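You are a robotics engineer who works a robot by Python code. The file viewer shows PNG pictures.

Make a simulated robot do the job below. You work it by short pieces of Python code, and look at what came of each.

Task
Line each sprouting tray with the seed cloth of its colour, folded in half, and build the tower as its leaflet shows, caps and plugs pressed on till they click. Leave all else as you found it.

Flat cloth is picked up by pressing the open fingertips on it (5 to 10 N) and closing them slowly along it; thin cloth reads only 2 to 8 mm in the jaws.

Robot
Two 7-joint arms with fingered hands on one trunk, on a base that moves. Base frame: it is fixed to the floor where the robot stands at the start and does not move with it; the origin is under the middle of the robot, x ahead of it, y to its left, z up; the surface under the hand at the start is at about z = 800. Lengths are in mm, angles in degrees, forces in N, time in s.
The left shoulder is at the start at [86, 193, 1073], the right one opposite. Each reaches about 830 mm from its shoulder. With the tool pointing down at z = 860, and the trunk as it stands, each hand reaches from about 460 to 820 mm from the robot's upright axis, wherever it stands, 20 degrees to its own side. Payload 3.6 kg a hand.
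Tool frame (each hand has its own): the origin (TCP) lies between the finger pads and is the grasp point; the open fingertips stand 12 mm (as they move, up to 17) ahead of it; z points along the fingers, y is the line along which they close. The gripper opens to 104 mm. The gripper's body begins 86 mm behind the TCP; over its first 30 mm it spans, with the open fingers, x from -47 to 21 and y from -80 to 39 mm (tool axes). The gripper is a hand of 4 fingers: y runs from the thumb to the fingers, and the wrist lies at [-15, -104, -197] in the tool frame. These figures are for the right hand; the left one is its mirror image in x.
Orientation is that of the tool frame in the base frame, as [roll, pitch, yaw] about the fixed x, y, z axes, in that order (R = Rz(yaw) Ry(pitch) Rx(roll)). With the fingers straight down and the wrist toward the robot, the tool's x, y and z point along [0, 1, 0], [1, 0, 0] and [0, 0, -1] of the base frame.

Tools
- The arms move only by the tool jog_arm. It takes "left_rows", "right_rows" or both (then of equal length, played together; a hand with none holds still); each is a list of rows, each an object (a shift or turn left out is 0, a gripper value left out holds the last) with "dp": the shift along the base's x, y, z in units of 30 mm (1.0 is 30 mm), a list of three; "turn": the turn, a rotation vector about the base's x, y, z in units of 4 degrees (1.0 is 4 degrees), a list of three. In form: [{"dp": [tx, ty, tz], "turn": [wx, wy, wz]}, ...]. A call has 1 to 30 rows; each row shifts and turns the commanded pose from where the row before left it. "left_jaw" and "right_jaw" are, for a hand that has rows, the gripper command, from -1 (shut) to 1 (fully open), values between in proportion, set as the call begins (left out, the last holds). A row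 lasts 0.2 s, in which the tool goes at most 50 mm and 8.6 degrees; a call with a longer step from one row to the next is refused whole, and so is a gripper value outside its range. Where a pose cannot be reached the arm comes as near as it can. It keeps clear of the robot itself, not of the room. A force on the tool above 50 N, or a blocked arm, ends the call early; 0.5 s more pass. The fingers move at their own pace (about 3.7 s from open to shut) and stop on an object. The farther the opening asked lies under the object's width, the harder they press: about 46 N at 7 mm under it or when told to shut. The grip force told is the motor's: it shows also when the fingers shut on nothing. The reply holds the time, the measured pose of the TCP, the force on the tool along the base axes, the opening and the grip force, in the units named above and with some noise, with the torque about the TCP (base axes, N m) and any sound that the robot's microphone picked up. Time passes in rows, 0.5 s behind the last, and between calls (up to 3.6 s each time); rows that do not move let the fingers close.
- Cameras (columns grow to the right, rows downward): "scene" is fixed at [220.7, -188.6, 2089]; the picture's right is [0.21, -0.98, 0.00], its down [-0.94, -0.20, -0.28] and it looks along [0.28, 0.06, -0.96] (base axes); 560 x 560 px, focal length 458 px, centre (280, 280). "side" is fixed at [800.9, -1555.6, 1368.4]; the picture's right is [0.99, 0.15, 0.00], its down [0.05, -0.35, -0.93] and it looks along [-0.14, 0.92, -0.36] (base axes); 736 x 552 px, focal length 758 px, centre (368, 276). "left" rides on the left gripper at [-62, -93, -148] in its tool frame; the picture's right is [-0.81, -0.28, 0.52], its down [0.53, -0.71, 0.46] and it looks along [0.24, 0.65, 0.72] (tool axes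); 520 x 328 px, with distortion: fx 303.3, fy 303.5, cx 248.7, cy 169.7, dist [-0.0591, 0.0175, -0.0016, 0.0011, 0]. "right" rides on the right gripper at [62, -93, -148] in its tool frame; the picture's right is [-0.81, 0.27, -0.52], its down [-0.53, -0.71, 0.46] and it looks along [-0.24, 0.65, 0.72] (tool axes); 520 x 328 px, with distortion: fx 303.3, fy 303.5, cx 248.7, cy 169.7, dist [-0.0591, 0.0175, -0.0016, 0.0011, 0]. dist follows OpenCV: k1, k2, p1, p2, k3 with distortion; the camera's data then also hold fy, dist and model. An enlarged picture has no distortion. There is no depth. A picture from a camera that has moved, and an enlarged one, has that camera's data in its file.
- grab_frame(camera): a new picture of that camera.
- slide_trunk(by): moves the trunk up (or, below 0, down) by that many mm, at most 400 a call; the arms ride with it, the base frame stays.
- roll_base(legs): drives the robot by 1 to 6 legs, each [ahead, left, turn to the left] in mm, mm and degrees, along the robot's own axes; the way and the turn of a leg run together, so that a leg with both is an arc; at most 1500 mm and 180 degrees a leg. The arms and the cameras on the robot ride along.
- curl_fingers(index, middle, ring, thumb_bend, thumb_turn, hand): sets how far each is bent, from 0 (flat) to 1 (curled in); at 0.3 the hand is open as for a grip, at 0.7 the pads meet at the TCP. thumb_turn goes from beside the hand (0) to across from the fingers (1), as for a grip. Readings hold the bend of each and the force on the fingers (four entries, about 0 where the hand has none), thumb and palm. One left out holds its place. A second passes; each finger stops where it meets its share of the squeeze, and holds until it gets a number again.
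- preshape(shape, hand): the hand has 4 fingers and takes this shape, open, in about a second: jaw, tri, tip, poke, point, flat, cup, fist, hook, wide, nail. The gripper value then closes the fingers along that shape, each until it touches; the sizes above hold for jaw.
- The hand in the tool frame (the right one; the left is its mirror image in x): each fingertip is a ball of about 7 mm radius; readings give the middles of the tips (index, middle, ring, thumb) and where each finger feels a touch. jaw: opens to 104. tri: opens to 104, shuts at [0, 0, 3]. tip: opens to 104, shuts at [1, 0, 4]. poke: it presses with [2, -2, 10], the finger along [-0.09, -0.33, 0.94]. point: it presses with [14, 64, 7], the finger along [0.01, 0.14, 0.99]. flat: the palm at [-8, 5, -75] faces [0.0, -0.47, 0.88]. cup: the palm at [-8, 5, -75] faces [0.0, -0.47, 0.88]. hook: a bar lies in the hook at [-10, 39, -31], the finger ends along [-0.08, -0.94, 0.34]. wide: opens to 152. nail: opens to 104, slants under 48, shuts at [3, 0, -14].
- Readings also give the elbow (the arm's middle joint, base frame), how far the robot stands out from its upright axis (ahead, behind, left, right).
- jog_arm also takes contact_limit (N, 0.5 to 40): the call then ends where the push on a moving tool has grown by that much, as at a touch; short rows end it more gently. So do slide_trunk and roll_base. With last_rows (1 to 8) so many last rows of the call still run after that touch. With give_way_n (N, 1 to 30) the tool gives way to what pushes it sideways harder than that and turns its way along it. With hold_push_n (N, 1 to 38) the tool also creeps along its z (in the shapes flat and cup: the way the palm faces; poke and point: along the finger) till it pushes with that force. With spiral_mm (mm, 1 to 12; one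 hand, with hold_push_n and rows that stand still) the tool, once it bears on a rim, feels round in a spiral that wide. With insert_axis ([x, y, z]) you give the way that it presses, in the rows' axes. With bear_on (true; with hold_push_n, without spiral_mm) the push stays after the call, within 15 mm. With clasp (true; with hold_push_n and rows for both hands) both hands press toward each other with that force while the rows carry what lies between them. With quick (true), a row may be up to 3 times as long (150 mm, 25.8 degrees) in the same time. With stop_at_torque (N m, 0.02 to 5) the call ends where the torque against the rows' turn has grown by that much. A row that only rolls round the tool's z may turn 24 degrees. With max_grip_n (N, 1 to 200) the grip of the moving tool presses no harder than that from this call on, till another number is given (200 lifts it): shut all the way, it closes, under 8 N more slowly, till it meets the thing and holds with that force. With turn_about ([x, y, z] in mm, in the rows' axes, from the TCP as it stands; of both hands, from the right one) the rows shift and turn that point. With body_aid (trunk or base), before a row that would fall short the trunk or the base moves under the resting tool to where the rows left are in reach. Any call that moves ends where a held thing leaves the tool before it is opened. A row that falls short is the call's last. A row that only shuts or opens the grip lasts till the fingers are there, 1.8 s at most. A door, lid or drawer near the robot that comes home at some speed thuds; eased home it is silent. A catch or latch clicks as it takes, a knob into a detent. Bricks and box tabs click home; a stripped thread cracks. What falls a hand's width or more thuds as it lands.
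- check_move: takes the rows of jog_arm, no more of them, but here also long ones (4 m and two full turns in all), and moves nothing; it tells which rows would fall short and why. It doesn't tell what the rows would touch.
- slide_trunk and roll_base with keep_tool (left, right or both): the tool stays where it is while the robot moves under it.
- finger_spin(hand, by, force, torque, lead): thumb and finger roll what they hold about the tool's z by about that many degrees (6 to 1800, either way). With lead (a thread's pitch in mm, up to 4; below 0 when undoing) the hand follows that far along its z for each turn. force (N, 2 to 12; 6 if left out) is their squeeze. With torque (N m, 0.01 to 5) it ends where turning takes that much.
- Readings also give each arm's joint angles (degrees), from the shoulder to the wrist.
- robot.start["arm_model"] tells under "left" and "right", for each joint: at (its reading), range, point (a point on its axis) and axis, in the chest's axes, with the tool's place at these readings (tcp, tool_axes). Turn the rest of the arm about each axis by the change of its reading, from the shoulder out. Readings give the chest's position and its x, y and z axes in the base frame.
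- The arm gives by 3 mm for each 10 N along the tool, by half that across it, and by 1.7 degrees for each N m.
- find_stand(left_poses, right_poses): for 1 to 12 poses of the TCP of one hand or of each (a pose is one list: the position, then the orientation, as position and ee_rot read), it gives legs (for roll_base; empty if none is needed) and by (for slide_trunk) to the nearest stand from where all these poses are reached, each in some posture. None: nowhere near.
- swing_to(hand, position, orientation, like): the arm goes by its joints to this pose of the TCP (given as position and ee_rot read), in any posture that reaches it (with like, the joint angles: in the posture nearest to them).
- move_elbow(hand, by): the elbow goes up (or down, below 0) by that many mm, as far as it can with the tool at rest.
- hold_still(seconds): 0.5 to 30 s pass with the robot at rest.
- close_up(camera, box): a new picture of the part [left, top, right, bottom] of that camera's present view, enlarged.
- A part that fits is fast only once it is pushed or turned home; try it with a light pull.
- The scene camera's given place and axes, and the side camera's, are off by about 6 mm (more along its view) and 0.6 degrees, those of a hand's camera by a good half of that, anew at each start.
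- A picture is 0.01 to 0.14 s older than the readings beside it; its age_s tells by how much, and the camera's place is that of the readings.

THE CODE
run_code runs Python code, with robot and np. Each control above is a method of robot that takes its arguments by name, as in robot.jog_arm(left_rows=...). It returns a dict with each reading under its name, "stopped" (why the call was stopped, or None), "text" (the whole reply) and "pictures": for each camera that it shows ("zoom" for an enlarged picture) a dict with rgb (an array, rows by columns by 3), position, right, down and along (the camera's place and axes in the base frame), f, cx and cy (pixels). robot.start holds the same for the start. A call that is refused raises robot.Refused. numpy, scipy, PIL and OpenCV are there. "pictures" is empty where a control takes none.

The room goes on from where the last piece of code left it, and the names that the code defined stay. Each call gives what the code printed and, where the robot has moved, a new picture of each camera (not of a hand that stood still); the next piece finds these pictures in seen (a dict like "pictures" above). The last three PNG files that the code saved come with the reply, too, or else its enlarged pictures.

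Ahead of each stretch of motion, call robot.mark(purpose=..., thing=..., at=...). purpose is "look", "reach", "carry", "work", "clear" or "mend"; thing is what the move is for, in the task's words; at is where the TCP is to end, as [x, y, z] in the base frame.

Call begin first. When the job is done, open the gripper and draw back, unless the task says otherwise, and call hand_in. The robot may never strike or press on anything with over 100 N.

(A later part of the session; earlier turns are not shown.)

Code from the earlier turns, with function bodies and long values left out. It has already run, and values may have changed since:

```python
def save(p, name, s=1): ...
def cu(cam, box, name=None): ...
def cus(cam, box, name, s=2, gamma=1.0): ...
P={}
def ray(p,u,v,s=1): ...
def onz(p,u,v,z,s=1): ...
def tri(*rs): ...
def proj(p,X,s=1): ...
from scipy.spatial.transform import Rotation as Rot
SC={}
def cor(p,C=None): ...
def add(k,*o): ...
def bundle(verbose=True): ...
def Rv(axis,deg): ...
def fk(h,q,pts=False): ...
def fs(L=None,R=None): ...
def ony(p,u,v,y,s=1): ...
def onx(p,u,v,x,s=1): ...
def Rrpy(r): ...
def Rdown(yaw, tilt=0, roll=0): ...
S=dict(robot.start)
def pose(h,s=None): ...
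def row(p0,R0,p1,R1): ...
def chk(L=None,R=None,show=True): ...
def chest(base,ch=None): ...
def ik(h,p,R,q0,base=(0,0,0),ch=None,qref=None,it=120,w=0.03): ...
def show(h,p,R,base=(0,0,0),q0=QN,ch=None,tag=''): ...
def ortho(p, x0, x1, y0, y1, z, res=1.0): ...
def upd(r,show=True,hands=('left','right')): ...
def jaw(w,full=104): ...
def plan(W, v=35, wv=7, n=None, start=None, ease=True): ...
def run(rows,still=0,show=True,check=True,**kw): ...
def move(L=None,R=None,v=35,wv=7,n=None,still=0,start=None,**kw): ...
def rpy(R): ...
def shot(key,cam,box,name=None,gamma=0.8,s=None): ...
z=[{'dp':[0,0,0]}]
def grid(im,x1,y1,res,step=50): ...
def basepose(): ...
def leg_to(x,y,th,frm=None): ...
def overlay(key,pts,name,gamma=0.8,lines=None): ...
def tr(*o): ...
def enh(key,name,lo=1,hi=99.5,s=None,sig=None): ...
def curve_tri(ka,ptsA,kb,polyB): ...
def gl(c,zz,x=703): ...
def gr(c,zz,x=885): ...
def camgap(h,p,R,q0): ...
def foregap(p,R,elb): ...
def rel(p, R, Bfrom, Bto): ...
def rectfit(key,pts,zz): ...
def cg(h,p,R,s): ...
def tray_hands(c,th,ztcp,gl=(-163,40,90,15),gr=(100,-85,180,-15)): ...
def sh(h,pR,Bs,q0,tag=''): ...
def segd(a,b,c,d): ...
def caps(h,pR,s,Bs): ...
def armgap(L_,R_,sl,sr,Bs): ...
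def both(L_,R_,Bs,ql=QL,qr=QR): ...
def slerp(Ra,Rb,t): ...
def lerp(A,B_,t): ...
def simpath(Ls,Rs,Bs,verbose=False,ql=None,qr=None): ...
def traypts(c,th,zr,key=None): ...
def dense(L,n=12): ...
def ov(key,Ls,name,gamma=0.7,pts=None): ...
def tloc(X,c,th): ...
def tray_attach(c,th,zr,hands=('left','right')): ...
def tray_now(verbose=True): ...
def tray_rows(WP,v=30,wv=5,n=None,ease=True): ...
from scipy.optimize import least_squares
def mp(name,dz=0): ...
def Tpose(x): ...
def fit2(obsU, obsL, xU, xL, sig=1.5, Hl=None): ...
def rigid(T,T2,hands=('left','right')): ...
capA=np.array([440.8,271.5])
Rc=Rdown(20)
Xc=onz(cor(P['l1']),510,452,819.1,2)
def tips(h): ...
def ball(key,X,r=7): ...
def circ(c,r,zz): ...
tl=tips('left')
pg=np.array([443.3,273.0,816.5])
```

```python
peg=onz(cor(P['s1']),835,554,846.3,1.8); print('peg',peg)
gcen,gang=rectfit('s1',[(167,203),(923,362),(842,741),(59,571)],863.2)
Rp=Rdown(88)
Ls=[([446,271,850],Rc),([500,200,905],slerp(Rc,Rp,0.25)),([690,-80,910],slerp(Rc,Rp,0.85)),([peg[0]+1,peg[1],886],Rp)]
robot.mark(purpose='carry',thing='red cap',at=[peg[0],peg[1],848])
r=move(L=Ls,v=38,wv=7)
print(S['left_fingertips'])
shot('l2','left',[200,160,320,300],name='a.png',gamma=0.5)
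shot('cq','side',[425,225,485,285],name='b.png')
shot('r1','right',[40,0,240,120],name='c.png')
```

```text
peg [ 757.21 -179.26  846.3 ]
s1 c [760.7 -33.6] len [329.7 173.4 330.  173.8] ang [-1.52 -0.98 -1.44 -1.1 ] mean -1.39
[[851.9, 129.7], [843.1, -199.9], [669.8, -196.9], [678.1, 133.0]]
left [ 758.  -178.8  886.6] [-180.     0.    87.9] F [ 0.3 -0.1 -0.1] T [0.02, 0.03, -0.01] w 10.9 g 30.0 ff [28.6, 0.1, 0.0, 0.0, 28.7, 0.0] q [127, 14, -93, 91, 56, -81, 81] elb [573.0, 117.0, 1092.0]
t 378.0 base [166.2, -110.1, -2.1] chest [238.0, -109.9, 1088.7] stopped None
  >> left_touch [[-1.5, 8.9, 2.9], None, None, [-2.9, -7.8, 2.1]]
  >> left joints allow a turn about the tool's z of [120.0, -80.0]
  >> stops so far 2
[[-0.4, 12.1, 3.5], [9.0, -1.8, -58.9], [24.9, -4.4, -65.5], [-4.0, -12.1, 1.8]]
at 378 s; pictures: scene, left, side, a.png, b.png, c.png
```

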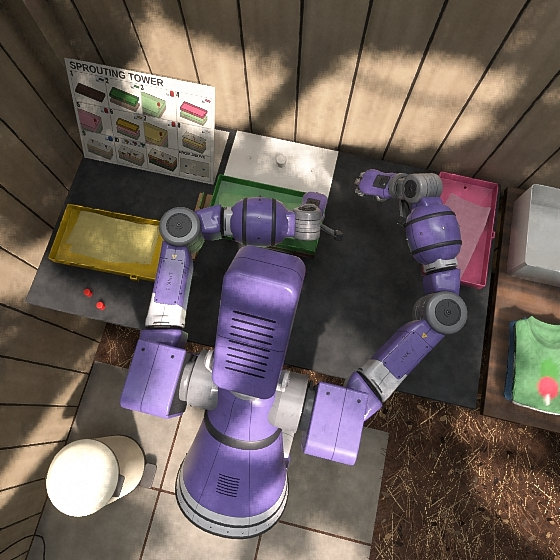

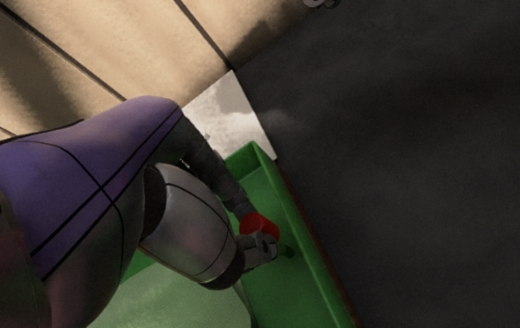

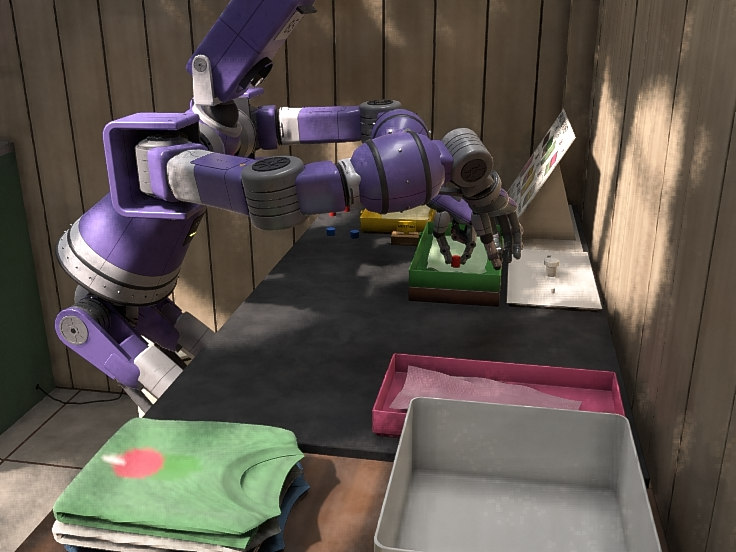

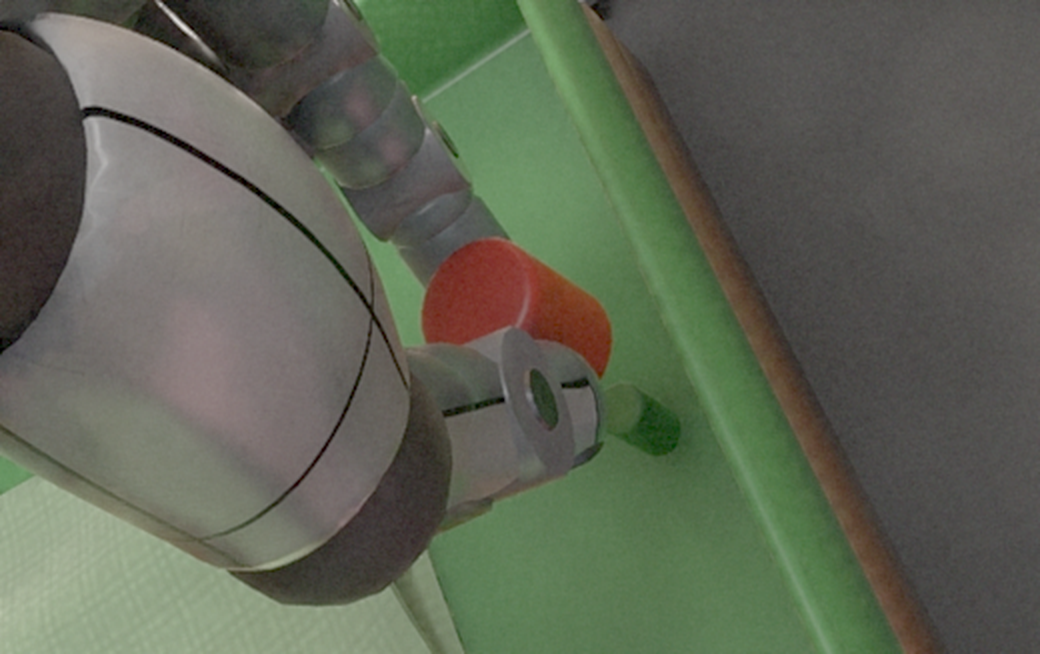

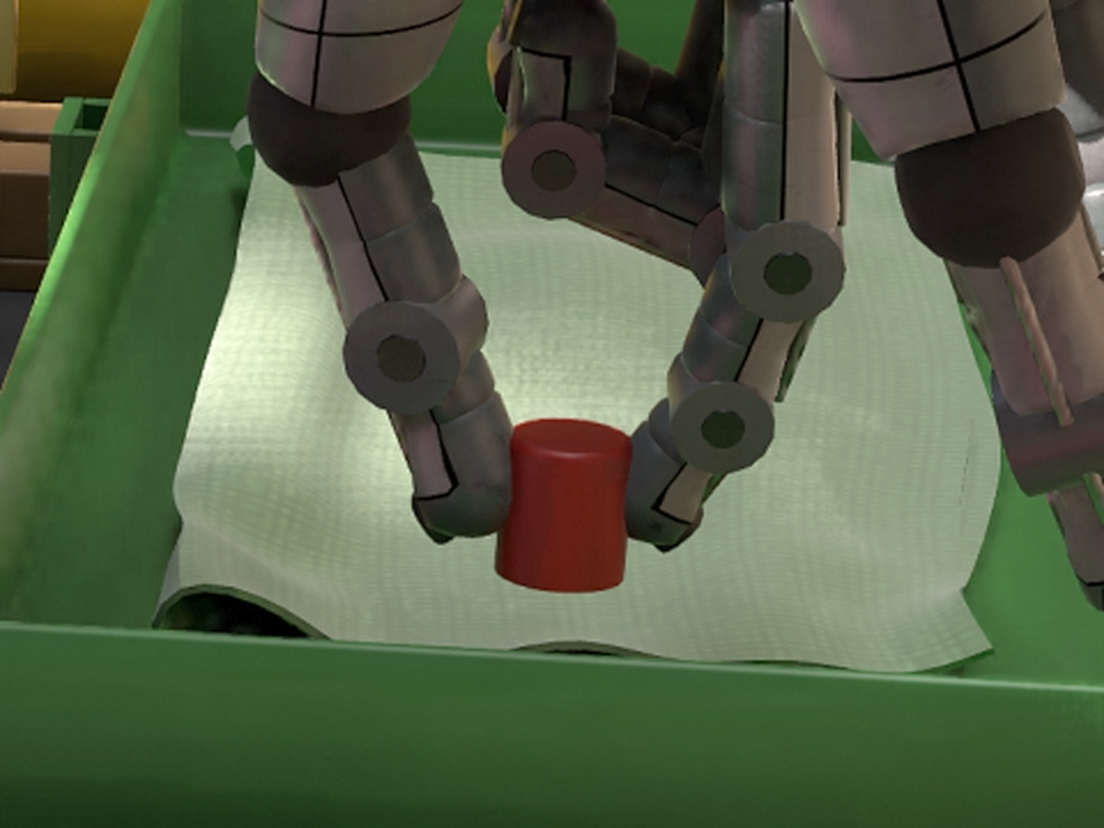

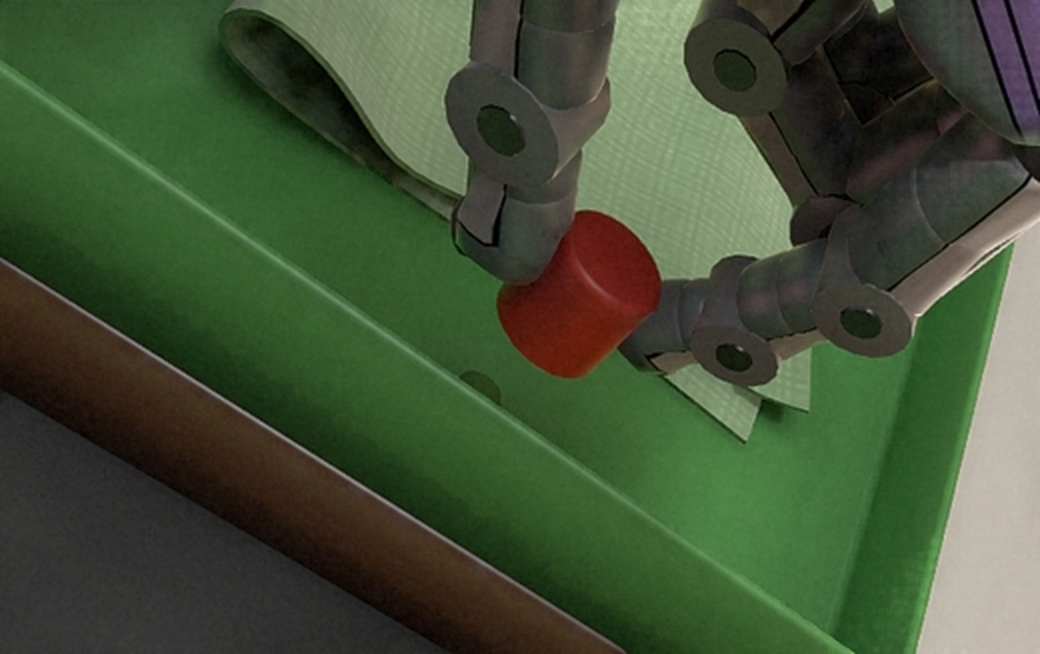

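```python
def cyl_sdf(X,B,a,r,h,e=1.2):
    d=X-B; t=d@a; rho=np.linalg.norm(d-t[...,None]*a,axis=-1)
    q=np.stack([rho-(r-e),np.abs(t-h/2)-(h/2-e)],-1)
    return np.minimum(q.max(-1),0)+np.linalg.norm(np.maximum(q,0),axis=-1)-e
def rays_of(obs):
    O=[];D=[];C=[]
    for k,pts in obs.items():
        q=cor(P[k])
        for u,v in pts:
            o,d=ray(q,u,v,SC[k]); O.append(o); D.append(np.array(d)/np.linalg.norm(d)); C.append(k)
    return np.array(O,float),np.array(D),np.array(C)
def cyl_res(O,D,B,a,r,h,e=1.2):
    t0=((B+a*h/2-O)*D).sum(1); tt=np.linspace(-22,22,177)
    return cyl_sdf(O[:,None]+(t0[:,None]+tt)[...,None]*D[:,None],B,a,r,h,e).min(1)
def axis(tx,ty): a=np.array([np.tan(np.radians(tx)),np.tan(np.radians(ty)),1]); return a/np.linalg.norm(a)
def fit_cyl(obs,B0_,r,h,tilt=True,OFF=None,free_rh=False,sig=None,e=1.2,zfix=False):
    O,D,C=rays_of(obs); keys=list(obs)
    if OFF: O=O+np.array([OFF.get(k,np.zeros(3)) for k in C])
    def res(x):
        B=x[:3]; Oo=O
        if sig: Oo=O+x[7:].reshape(-1,3)[[keys.index(k) for k in C]]
        rr=cyl_res(Oo,D,B,axis(*x[3:5]),r+x[5],h+x[6],e)
        pri=[x[3:5]*(0.01 if tilt else 10),x[5:7]*(0.05 if free_rh else 10),[(x[2]-B0_[2])*(10 if zfix else 0)]]
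        if sig: pri.append(x[7:]*0.2/sig)
        return np.concatenate([rr]+pri)
    x0=np.concatenate([B0_,np.zeros(4+(3*len(keys) if sig else 0))])
    s=least_squares(res,x0,loss='soft_l1',f_scale=0.3,diff_step=None,x_scale=1.0); x=s.x
    print('B',x[:3].round(2),'tilt',x[3:5].round(1),'r,h',(r+x[5]).round(2),(h+x[6]).round(2),'rms %.2f'%np.sqrt((res(x)[:len(O)]**2).mean()),dict(zip(keys,x[7:].reshape(-1,3).round(1).tolist())) if sig else '')
    return x
oc={'l2':[(422,318),(430,280),(455,252),(490,238),(520,248),(560,273),(595,298),(611,330),(607,362)],
    'r1':[(585,211),(620,221),(650,250),(661,285),(650,310),(620,343),(590,372),(565,378),(530,361),(505,330),(497,300)],
    'cq':[(572,419),(525,427),(620,427),(633,445),(625,570),(600,588),(560,591),(520,585),(496,565),(497,540)]}
p0=pose('left')[0]
xc=fit_cyl(oc,p0+[0,-2,-15],9,18.6,free_rh=True,sig=1.5)
xc2=fit_cyl({k:oc[k] for k in('l2','r1')},p0+[0,-2,-15],9,18.6)
for k in oc: fit_cyl({k:oc[k]},np.array([*xc[:2],xc[2]]),9,18.6,tilt=False,zfix=True)
print('peg',tr(('l2',621,410),('r1',479,392)),onz(cor(P['l2']),621,410,846.3,2),onz(cor(P['r1']),479,392,846.3,2),onz(cor(P['l2']),660,432,832.3,2))
```

```text
B [ 756.45 -183.1   871.73] tilt [1.1 2.7] r,h 8.87 20.33 rms 0.19 {'l2': [1.0, -0.5, -0.4], 'r1': [-0.4, 0.6, 0.4], 'cq': [-0.6, -0.1, -0.0]}
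B [ 756.96 -182.12  870.77] tilt [2.5 4.9] r,h 9.02 18.61 rms 0.49 
B [ 756.81 -181.57  871.73] tilt [0. 0.] r,h 9.01 18.6 rms 0.51 
B [ 756.91 -183.03  871.73] tilt [-0.  0.] r,h 9.01 18.61 rms 0.50 
B [ 757.13 -180.72  871.73] tilt [ 0. -0.] r,h 9.01 18.61 rms 0.46 
peg (array([ 756.17, -178.84,  844.8 ]), array([0.2, 0.2])) [ 755.26 -179.4   846.3 ] [ 756.06 -180.08  846.3 ] [ 755.39 -179.51  832.3 ]
at 378 s; pictures: none, as the robot has not moved
```

```python
def capmove(h,B,a,B2,zs=()):
    ax=np.cross(a,[0,0,1]); D=Rot.from_rotvec(ax).as_matrix(); p,R=pose(h)
    return [(np.array([B2[0],B2[1],zz])+D@(p-B),D@R) for zz in zs]
W=capmove('left',xc[:3],axis(*xc[3:5]),(756.0,-179.4),(864,850))
r=move(L=W,v=9,wv=2)
print(S['left_fingertips'])
shot('l2','left',[200,160,320,300],name='a.png',gamma=0.5)
shot('cq','side',[425,235,485,295],name='b.png')
shot('r1','right',[40,20,240,140],name='c.png')
```

```text
left [ 757.  -175.9  864.5] [179.4  -2.9  87.9] F [ 0.4 -0.4  0.1] T [0.05, 0.06, 0.02] w 10.2 g 29.9 ff [28.5, 0.0, 0.0, 0.1, 28.6, 0.0] q [125, 13, -95, 91, 54, -82, 82] elb [574.0, 111.0, 1083.0]
t 379.2 base [166.2, -110.1, -2.1] chest [238.1, -110.0, 1088.7] stopped None
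  >> left_touch [[-0.6, 8.7, 3.5], None, None, [4.8, -6.8, 1.4]]
  >> left joints allow a turn about the tool's z of [120.0, -80.0]
  >> stops so far 2
[[-2.0, 12.2, 4.0], [9.0, -1.8, -58.9], [24.9, -4.4, -65.5], [6.2, -10.5, 1.5]]
at 379 s; pictures: scene, left, side, a.png, b.png, c.png
```

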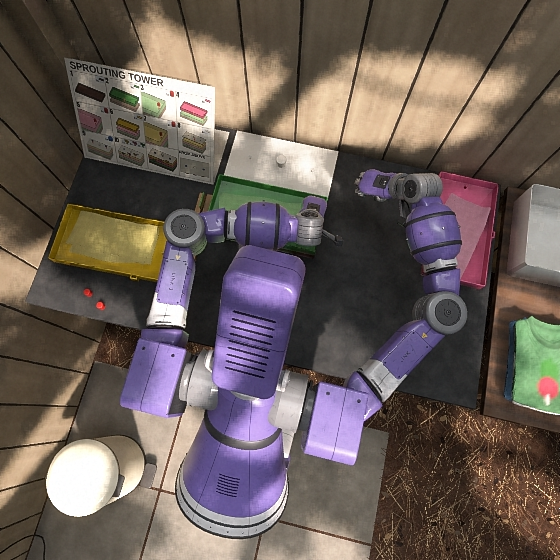

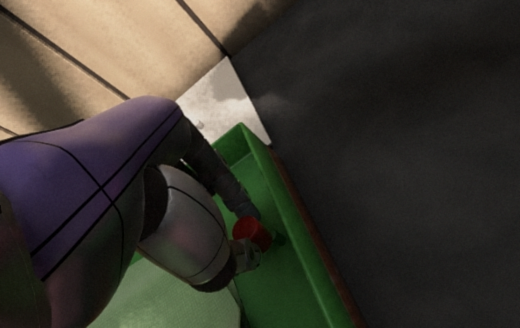

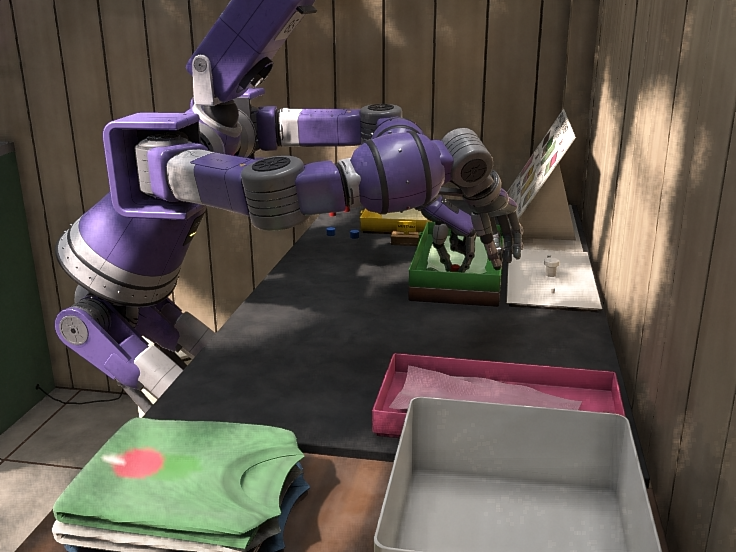

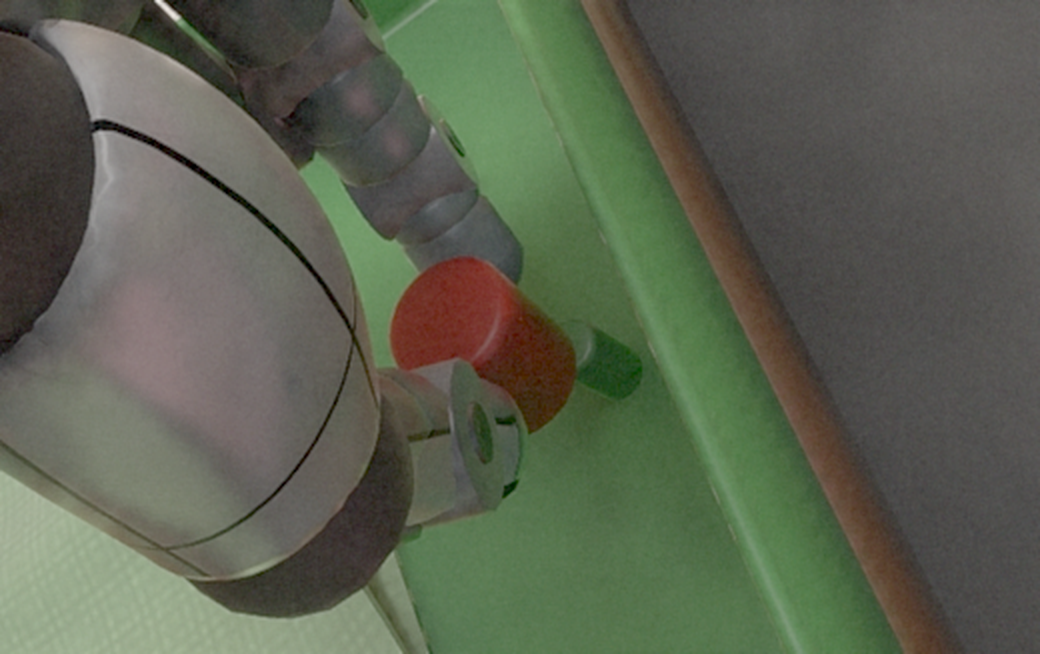

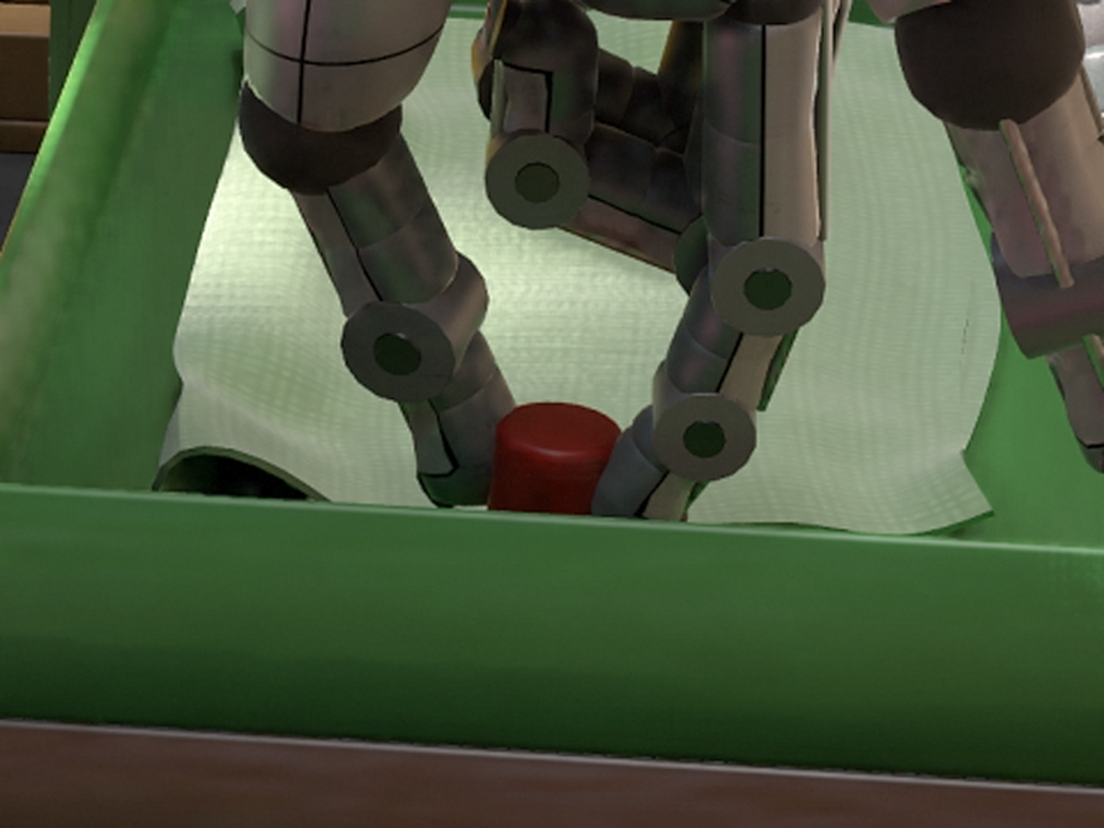

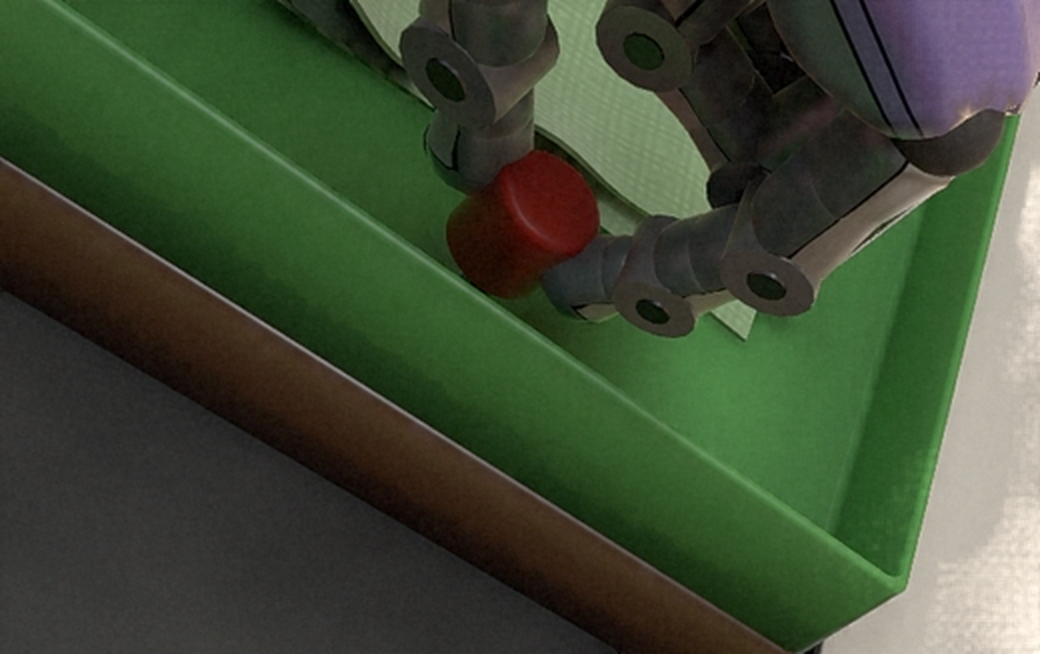

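```python
r=upd(robot.jog_arm(left_rows=z*3,left_jaw=-1,max_grip_n=12))
print(S['left_fingertips'])
shot('l2','left',[200,160,320,300],name='a.png',gamma=0.5)
shot('cq','side',[435,250,475,285],name='b.png')
shot('r1','right',[90,30,190,95],name='c.png',gamma=0.6)
```

```text
left [ 757.  -176.1  864.8] [179.4  -2.9  87.9] F [ 0.5 -0.2  0.1] T [0.03, 0.07, 0.01] w 12.6 g 12.8 ff [11.1, 0.0, 0.0, 0.1, 11.1, 0.0] q [125, 13, -95, 91, 54, -82, 82] elb [574.0, 111.0, 1083.0]
right [ 835.9 -314.2  934.9] [179.8  15.  165.3] F [-0.2 -0.3 -0.1] T [0.04, -0.02, -0.01] w 17.0 g 0.1 ff [0.0, 0.1, 0.0, 0.0, 0.1, 0.0] q [125, 40, -81, 64, 109, -66, -61] elb [500.0, -489.0, 1086.0]
t 380.3 base [166.2, -110.1, -2.1] chest [238.1, -110.0, 1088.7] stopped None
  >> left_mean force [0.36, -0.26, 0.1]
  >> left_touch [[-3.2, 8.2, 2.9], None, None, [-1.7, -9.4, 2.5]]
  >> right_mean force [-0.18, -0.23, -0.06]
  >> left joints allow a turn about the tool's z of [120.0, -80.0]
  >> stops so far 2
[[-2.0, 12.2, 4.0], [9.0, -1.8, -58.9], [24.9, -4.4, -65.5], [-1.6, -13.7, 3.2]]
at 380 s; pictures: scene, side, a.png, b.png, c.png
```

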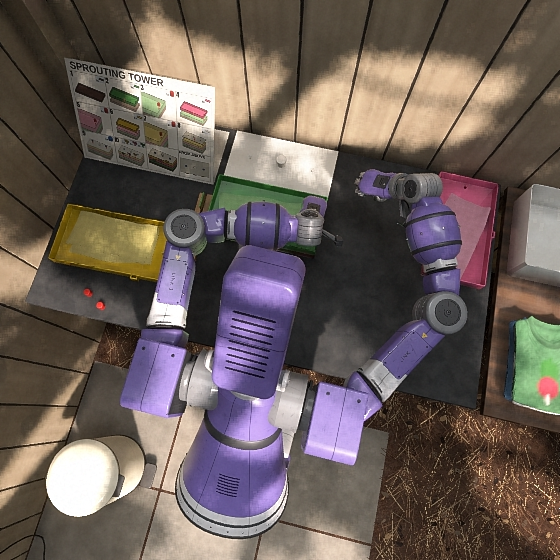

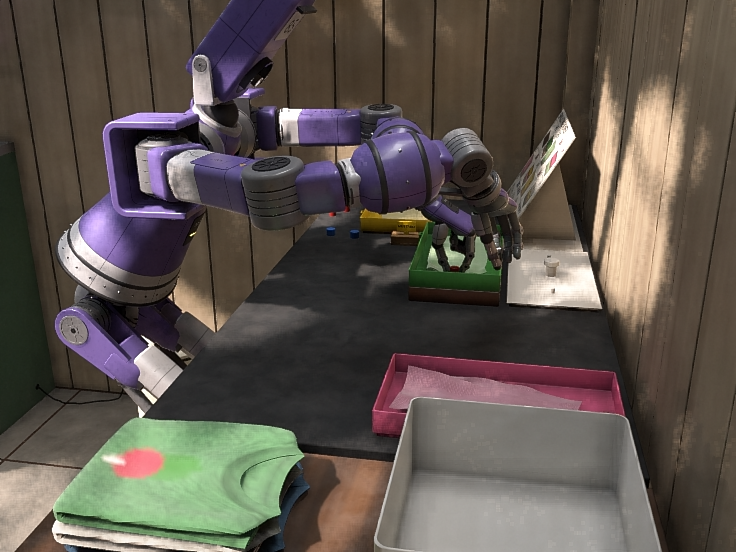

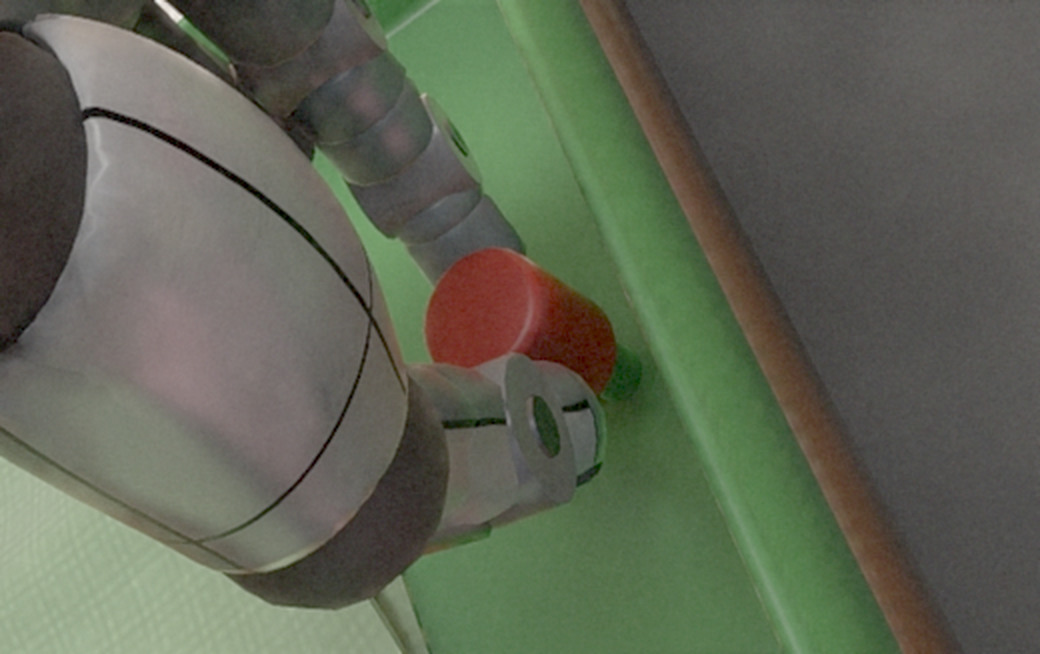

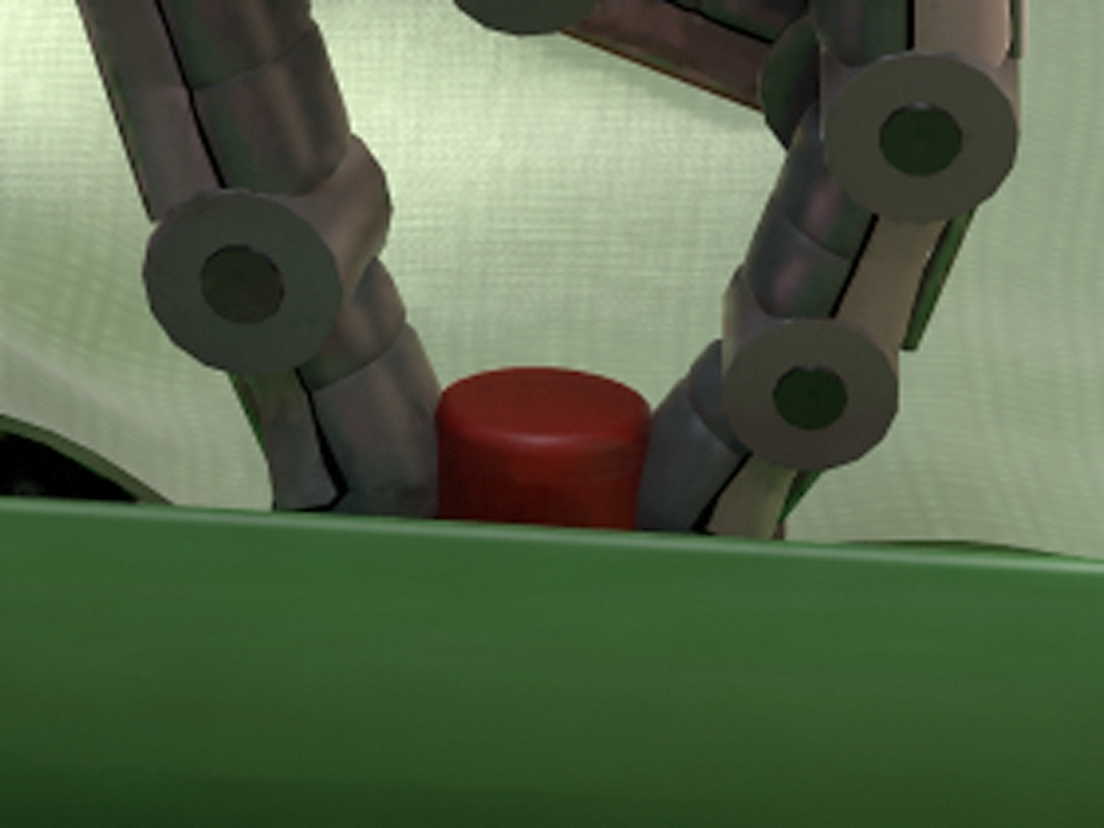

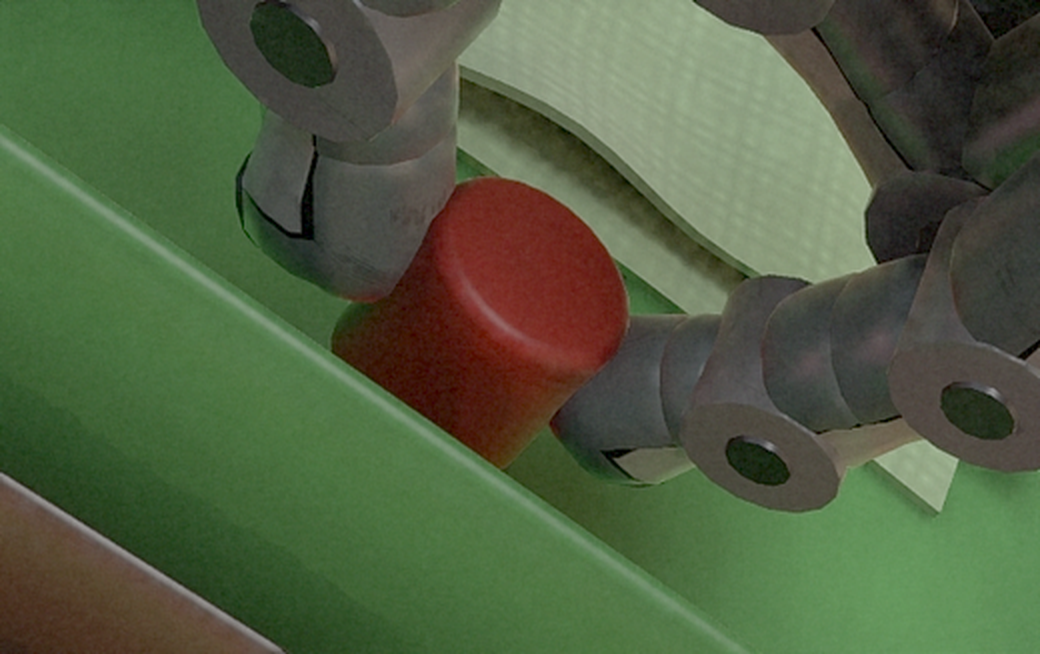

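```python
OFF={'l2':np.array([1.0,-0.5,-0.4]),'r1':np.array([-0.4,0.6,0.4]),'cq':np.array([-0.6,-0.1,0])}
oc={'l2':[(426,328),(434,290),(460,261),(494,248),(525,257),(565,283),(598,307),(615,342),(610,378)],
    'r1':[(460,183),(495,177),(550,196),(600,243),(627,300),(620,350),(580,388),(540,435),(510,464),(332,345),(340,318)],
    'cq':[(542,367),(480,375),(610,380),(650,412),(437,410)]}
p0=pose('left')[0]
xc=fit_cyl(oc,p0+[0,-2,-15],8.87,20.3,OFF=OFF)
xc=fit_cyl(oc,p0+[0,-2,-15],8.87,20.3,OFF=OFF,sig=0.5)
shot('l3','left',[200,160,320,300],name='a.png',gamma=0.5)
```

```text
B [ 754.51 -179.36  849.32] tilt [ 0.3 -0.5] r,h 8.87 20.3 rms 0.16 
B [ 754.38 -179.45  849.53] tilt [ 0.4 -1.1] r,h 8.87 20.3 rms 0.10 {'l2': [0.2, 0.0, 0.0], 'r1': [-0.1, -0.1, -0.2], 'cq': [-0.1, 0.0, 0.2]}
at 380 s; pictures: a.png
```

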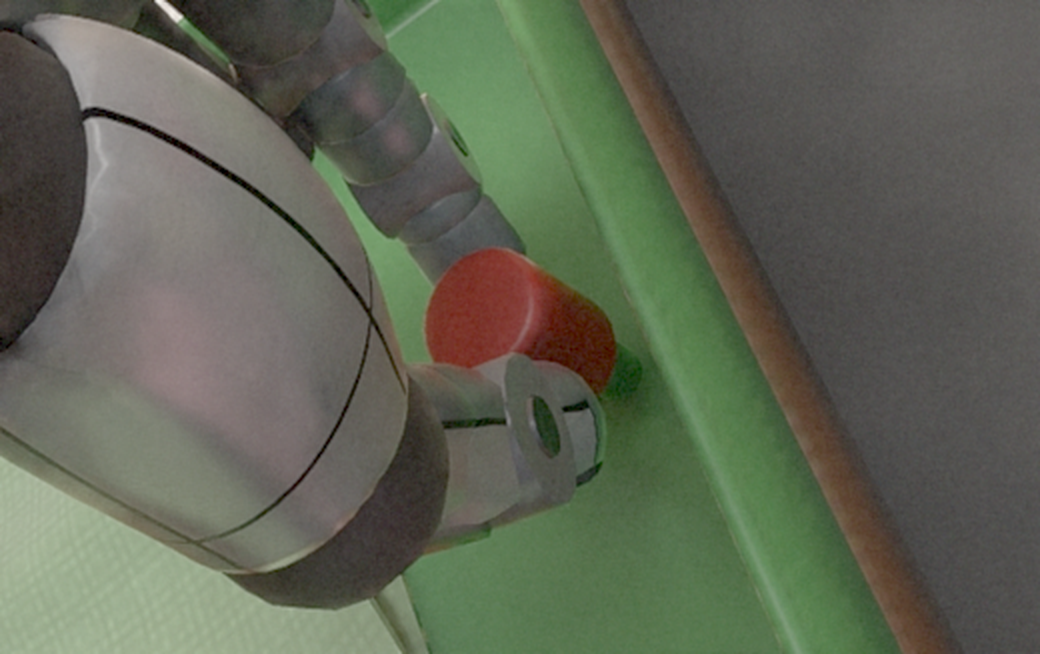

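```python
robot.mark(purpose='work',thing='red cap (press onto peg)',at=[758.5,-176,847])
rows=[{'dp':[1.5/30,0,-0.5/30]},{'dp':[0,0,-1.5/30]}]+[{'dp':[0,0,-2/30]}]*8
r=upd(robot.jog_arm(left_rows=rows,contact_limit=6))
print(r['text'][-700:]); print(S['left_fingertips'])
shot('l2','left',[200,160,320,300],name='a.png',gamma=0.5)
shot('r1','right',[90,30,190,95],name='c.png',gamma=0.6)
```

```text
left [ 758.8 -176.6  849.8] [179.2  -2.8  87.8] F [-0.1 -2.4  4.5] T [0.01, 0.05, 0.01] w 14.2 g 12.3 ff [11.5, 0.1, 0.0, 0.0, 12.1, 0.0] q [125, 13, -96, 90, 53, -80, 83] elb [574.0, 110.0, 1078.0]
right [ 835.6 -314.4  935.1] [179.8  15.1 165.3] F [-0.1 -0.5  0. ] T [0.08, -0.02, 0.01] w 17.0 g 0.0 ff [0.0, 0.0, 0.0, 0.1, 0.0, 0.1] q [125, 40, -81, 64, 109, -66, -61] elb [500.0, -489.0, 1085.0]
t 382.5 base [166.2, -110.1, -2.1] chest [237.8, -110.1, 1088.1] stopped None
  >> left_touch [[-1.3, 7.7, 2.6], None, None, [-1.0, -8.3, 3.0]]
  >> left joints allow a turn about the tool's z of [120.0, -80.0]
  >> stops so far 2
]
right_width: 17.0
right_gripper_force: 0.0
right_shape: jaw
right_bend: [0.64, 0.63, 0.63, 0.64, 1.0]
right_finger forces: [0.0, 0.0, 0.0, 0.1, 0.0, 0.1]
right_fingertips: [[5.7, 16.0, 4.0], [-10.7, 15.7, 4.3], [-28.4, 15.6, -0.1], [0.3, -17.2, 2.4]]
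right_joint angles: [124.7, 39.5, -80.7, 64.4, 109.2, -66.3, -61.0]
right_elbow: [500.0, -489.0, 1085.0]
left joints allow a turn about the tool's z of: [120.0, -80.0]
trunk travel left (down, up): [-307.0, 229.0]
robot x, y, heading: [166.2, -110.1, -2.1]
stands out: [720.0, 280.0, 290.0, 440.0]
chest position: [237.8, -110.1, 1088.1]
chest axes: [[0.8295, -0.0309, -0.5576], [0.0373, 0.9993, 0.0002], [0.5572, -0.0209, 0.8301]]
stops so far: 2
[[-1.3, 11.9, 3.1], [9.0, -1.8, -58.9], [24.9, -4.4, -65.5], [-0.3, -14.3, 3.0]]
at 383 s; pictures: scene, left, side, a.png, c.png
```

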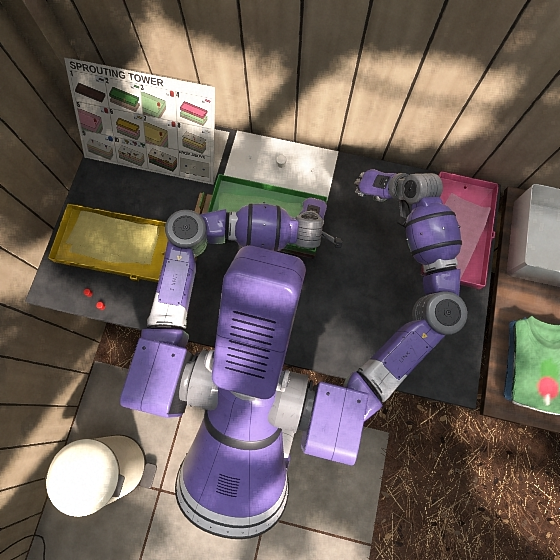

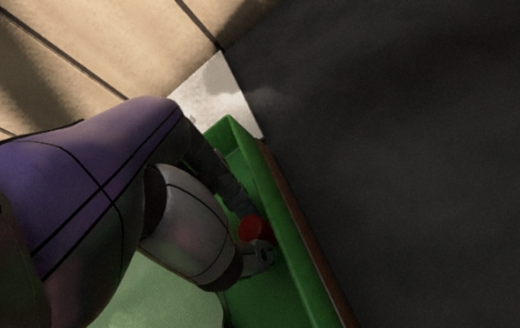

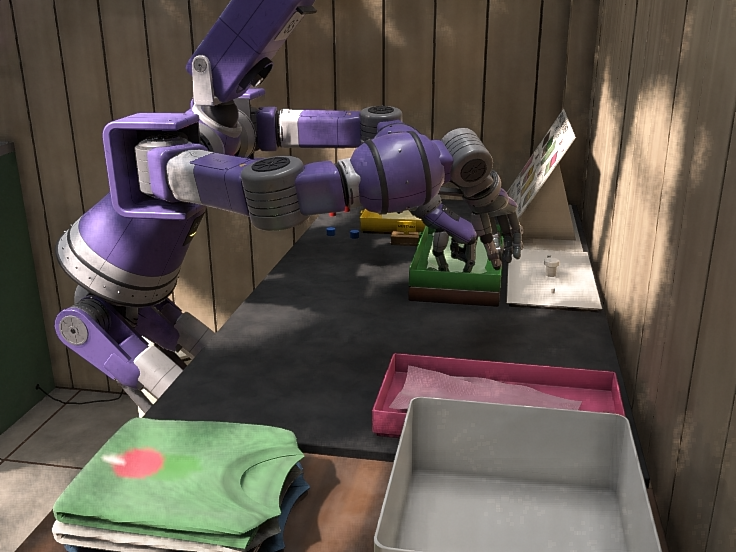

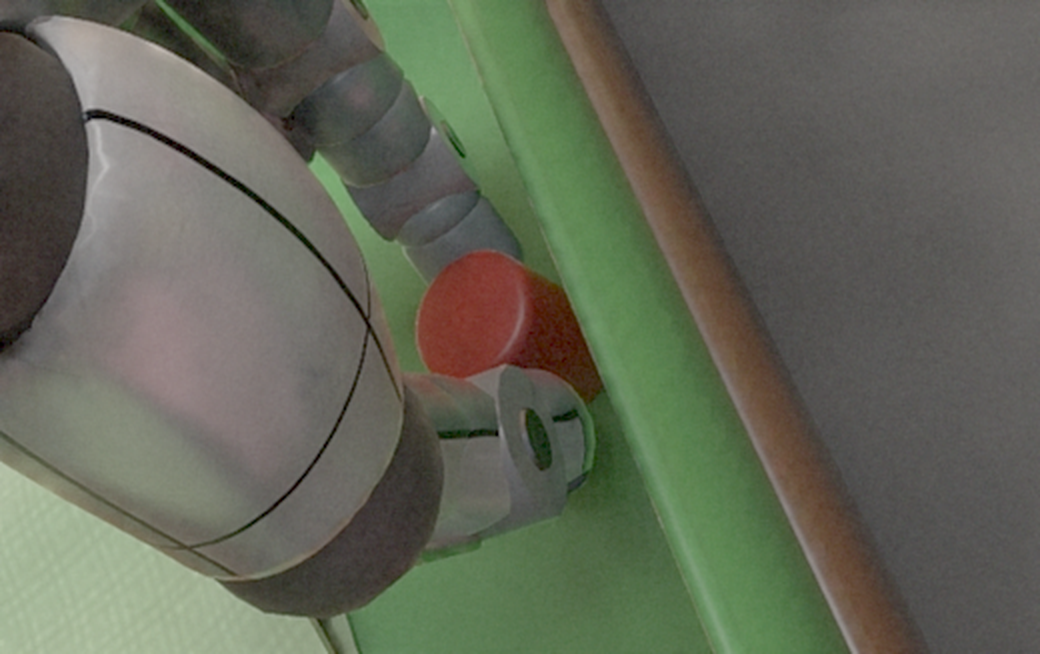

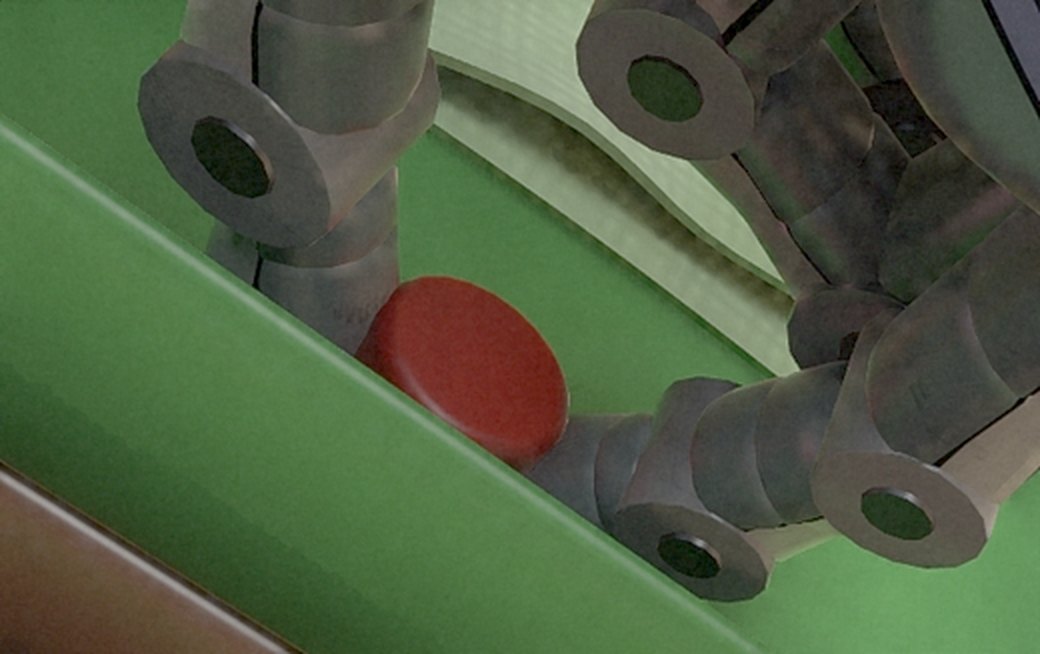

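```python
def snd(r): 
    print([l for l in r['text'].split('\n') if any(w in l.lower() for w in ('sound','click','heard','thud','crack','push'))])
r=upd(robot.jog_arm(left_rows=[{'dp':[0,0,-1/30]}]*7,left_jaw=-1,max_grip_n=24,contact_limit=20)); snd(r)
print(S['left_fingertips'])
shot('l2','left',[200,160,320,300],name='a.png',gamma=0.5)
shot('r1','right',[90,30,190,95],name='c.png',gamma=0.6)
```

```text
left [ 758.9 -178.   847.3] [179.   -2.7  87.7] F [-1.6 -3.2 13.7] T [0.0, 0.04, -0.02] w 12.5 g 24.1 ff [23.9, 0.0, 0.1, 0.0, 25.3, 0.1] q [124, 12, -96, 90, 52, -80, 83] elb [574.0, 109.0, 1075.0]
right [ 834.9 -314.4  935.6] [179.8  15.1 165.3] F [-0.1 -0.2  0.1] T [0.03, -0.01, 0.0] w 17.0 g 0.0 ff [0.1, 0.0, 0.0, 0.0, 0.1, 0.1] q [125, 40, -81, 64, 109, -66, -61] elb [500.0, -489.0, 1085.0]
t 384.1 base [166.2, -110.1, -2.1] chest [236.9, -110.2, 1088.2] stopped None
  >> left_touch [[-0.2, 6.6, 3.7], None, None, [-0.1, -8.7, 1.2]]
  >> left joints allow a turn about the tool's z of [120.0, -80.0]
  >> heard snap
  >> stops so far 2
['heard: snap']
[[-0.9, 10.8, 2.9], [8.9, -2.5, -58.1], [24.9, -4.4, -65.5], [0.9, -13.6, 1.4]]
at 384 s; pictures: scene, side, a.png, c.png
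```

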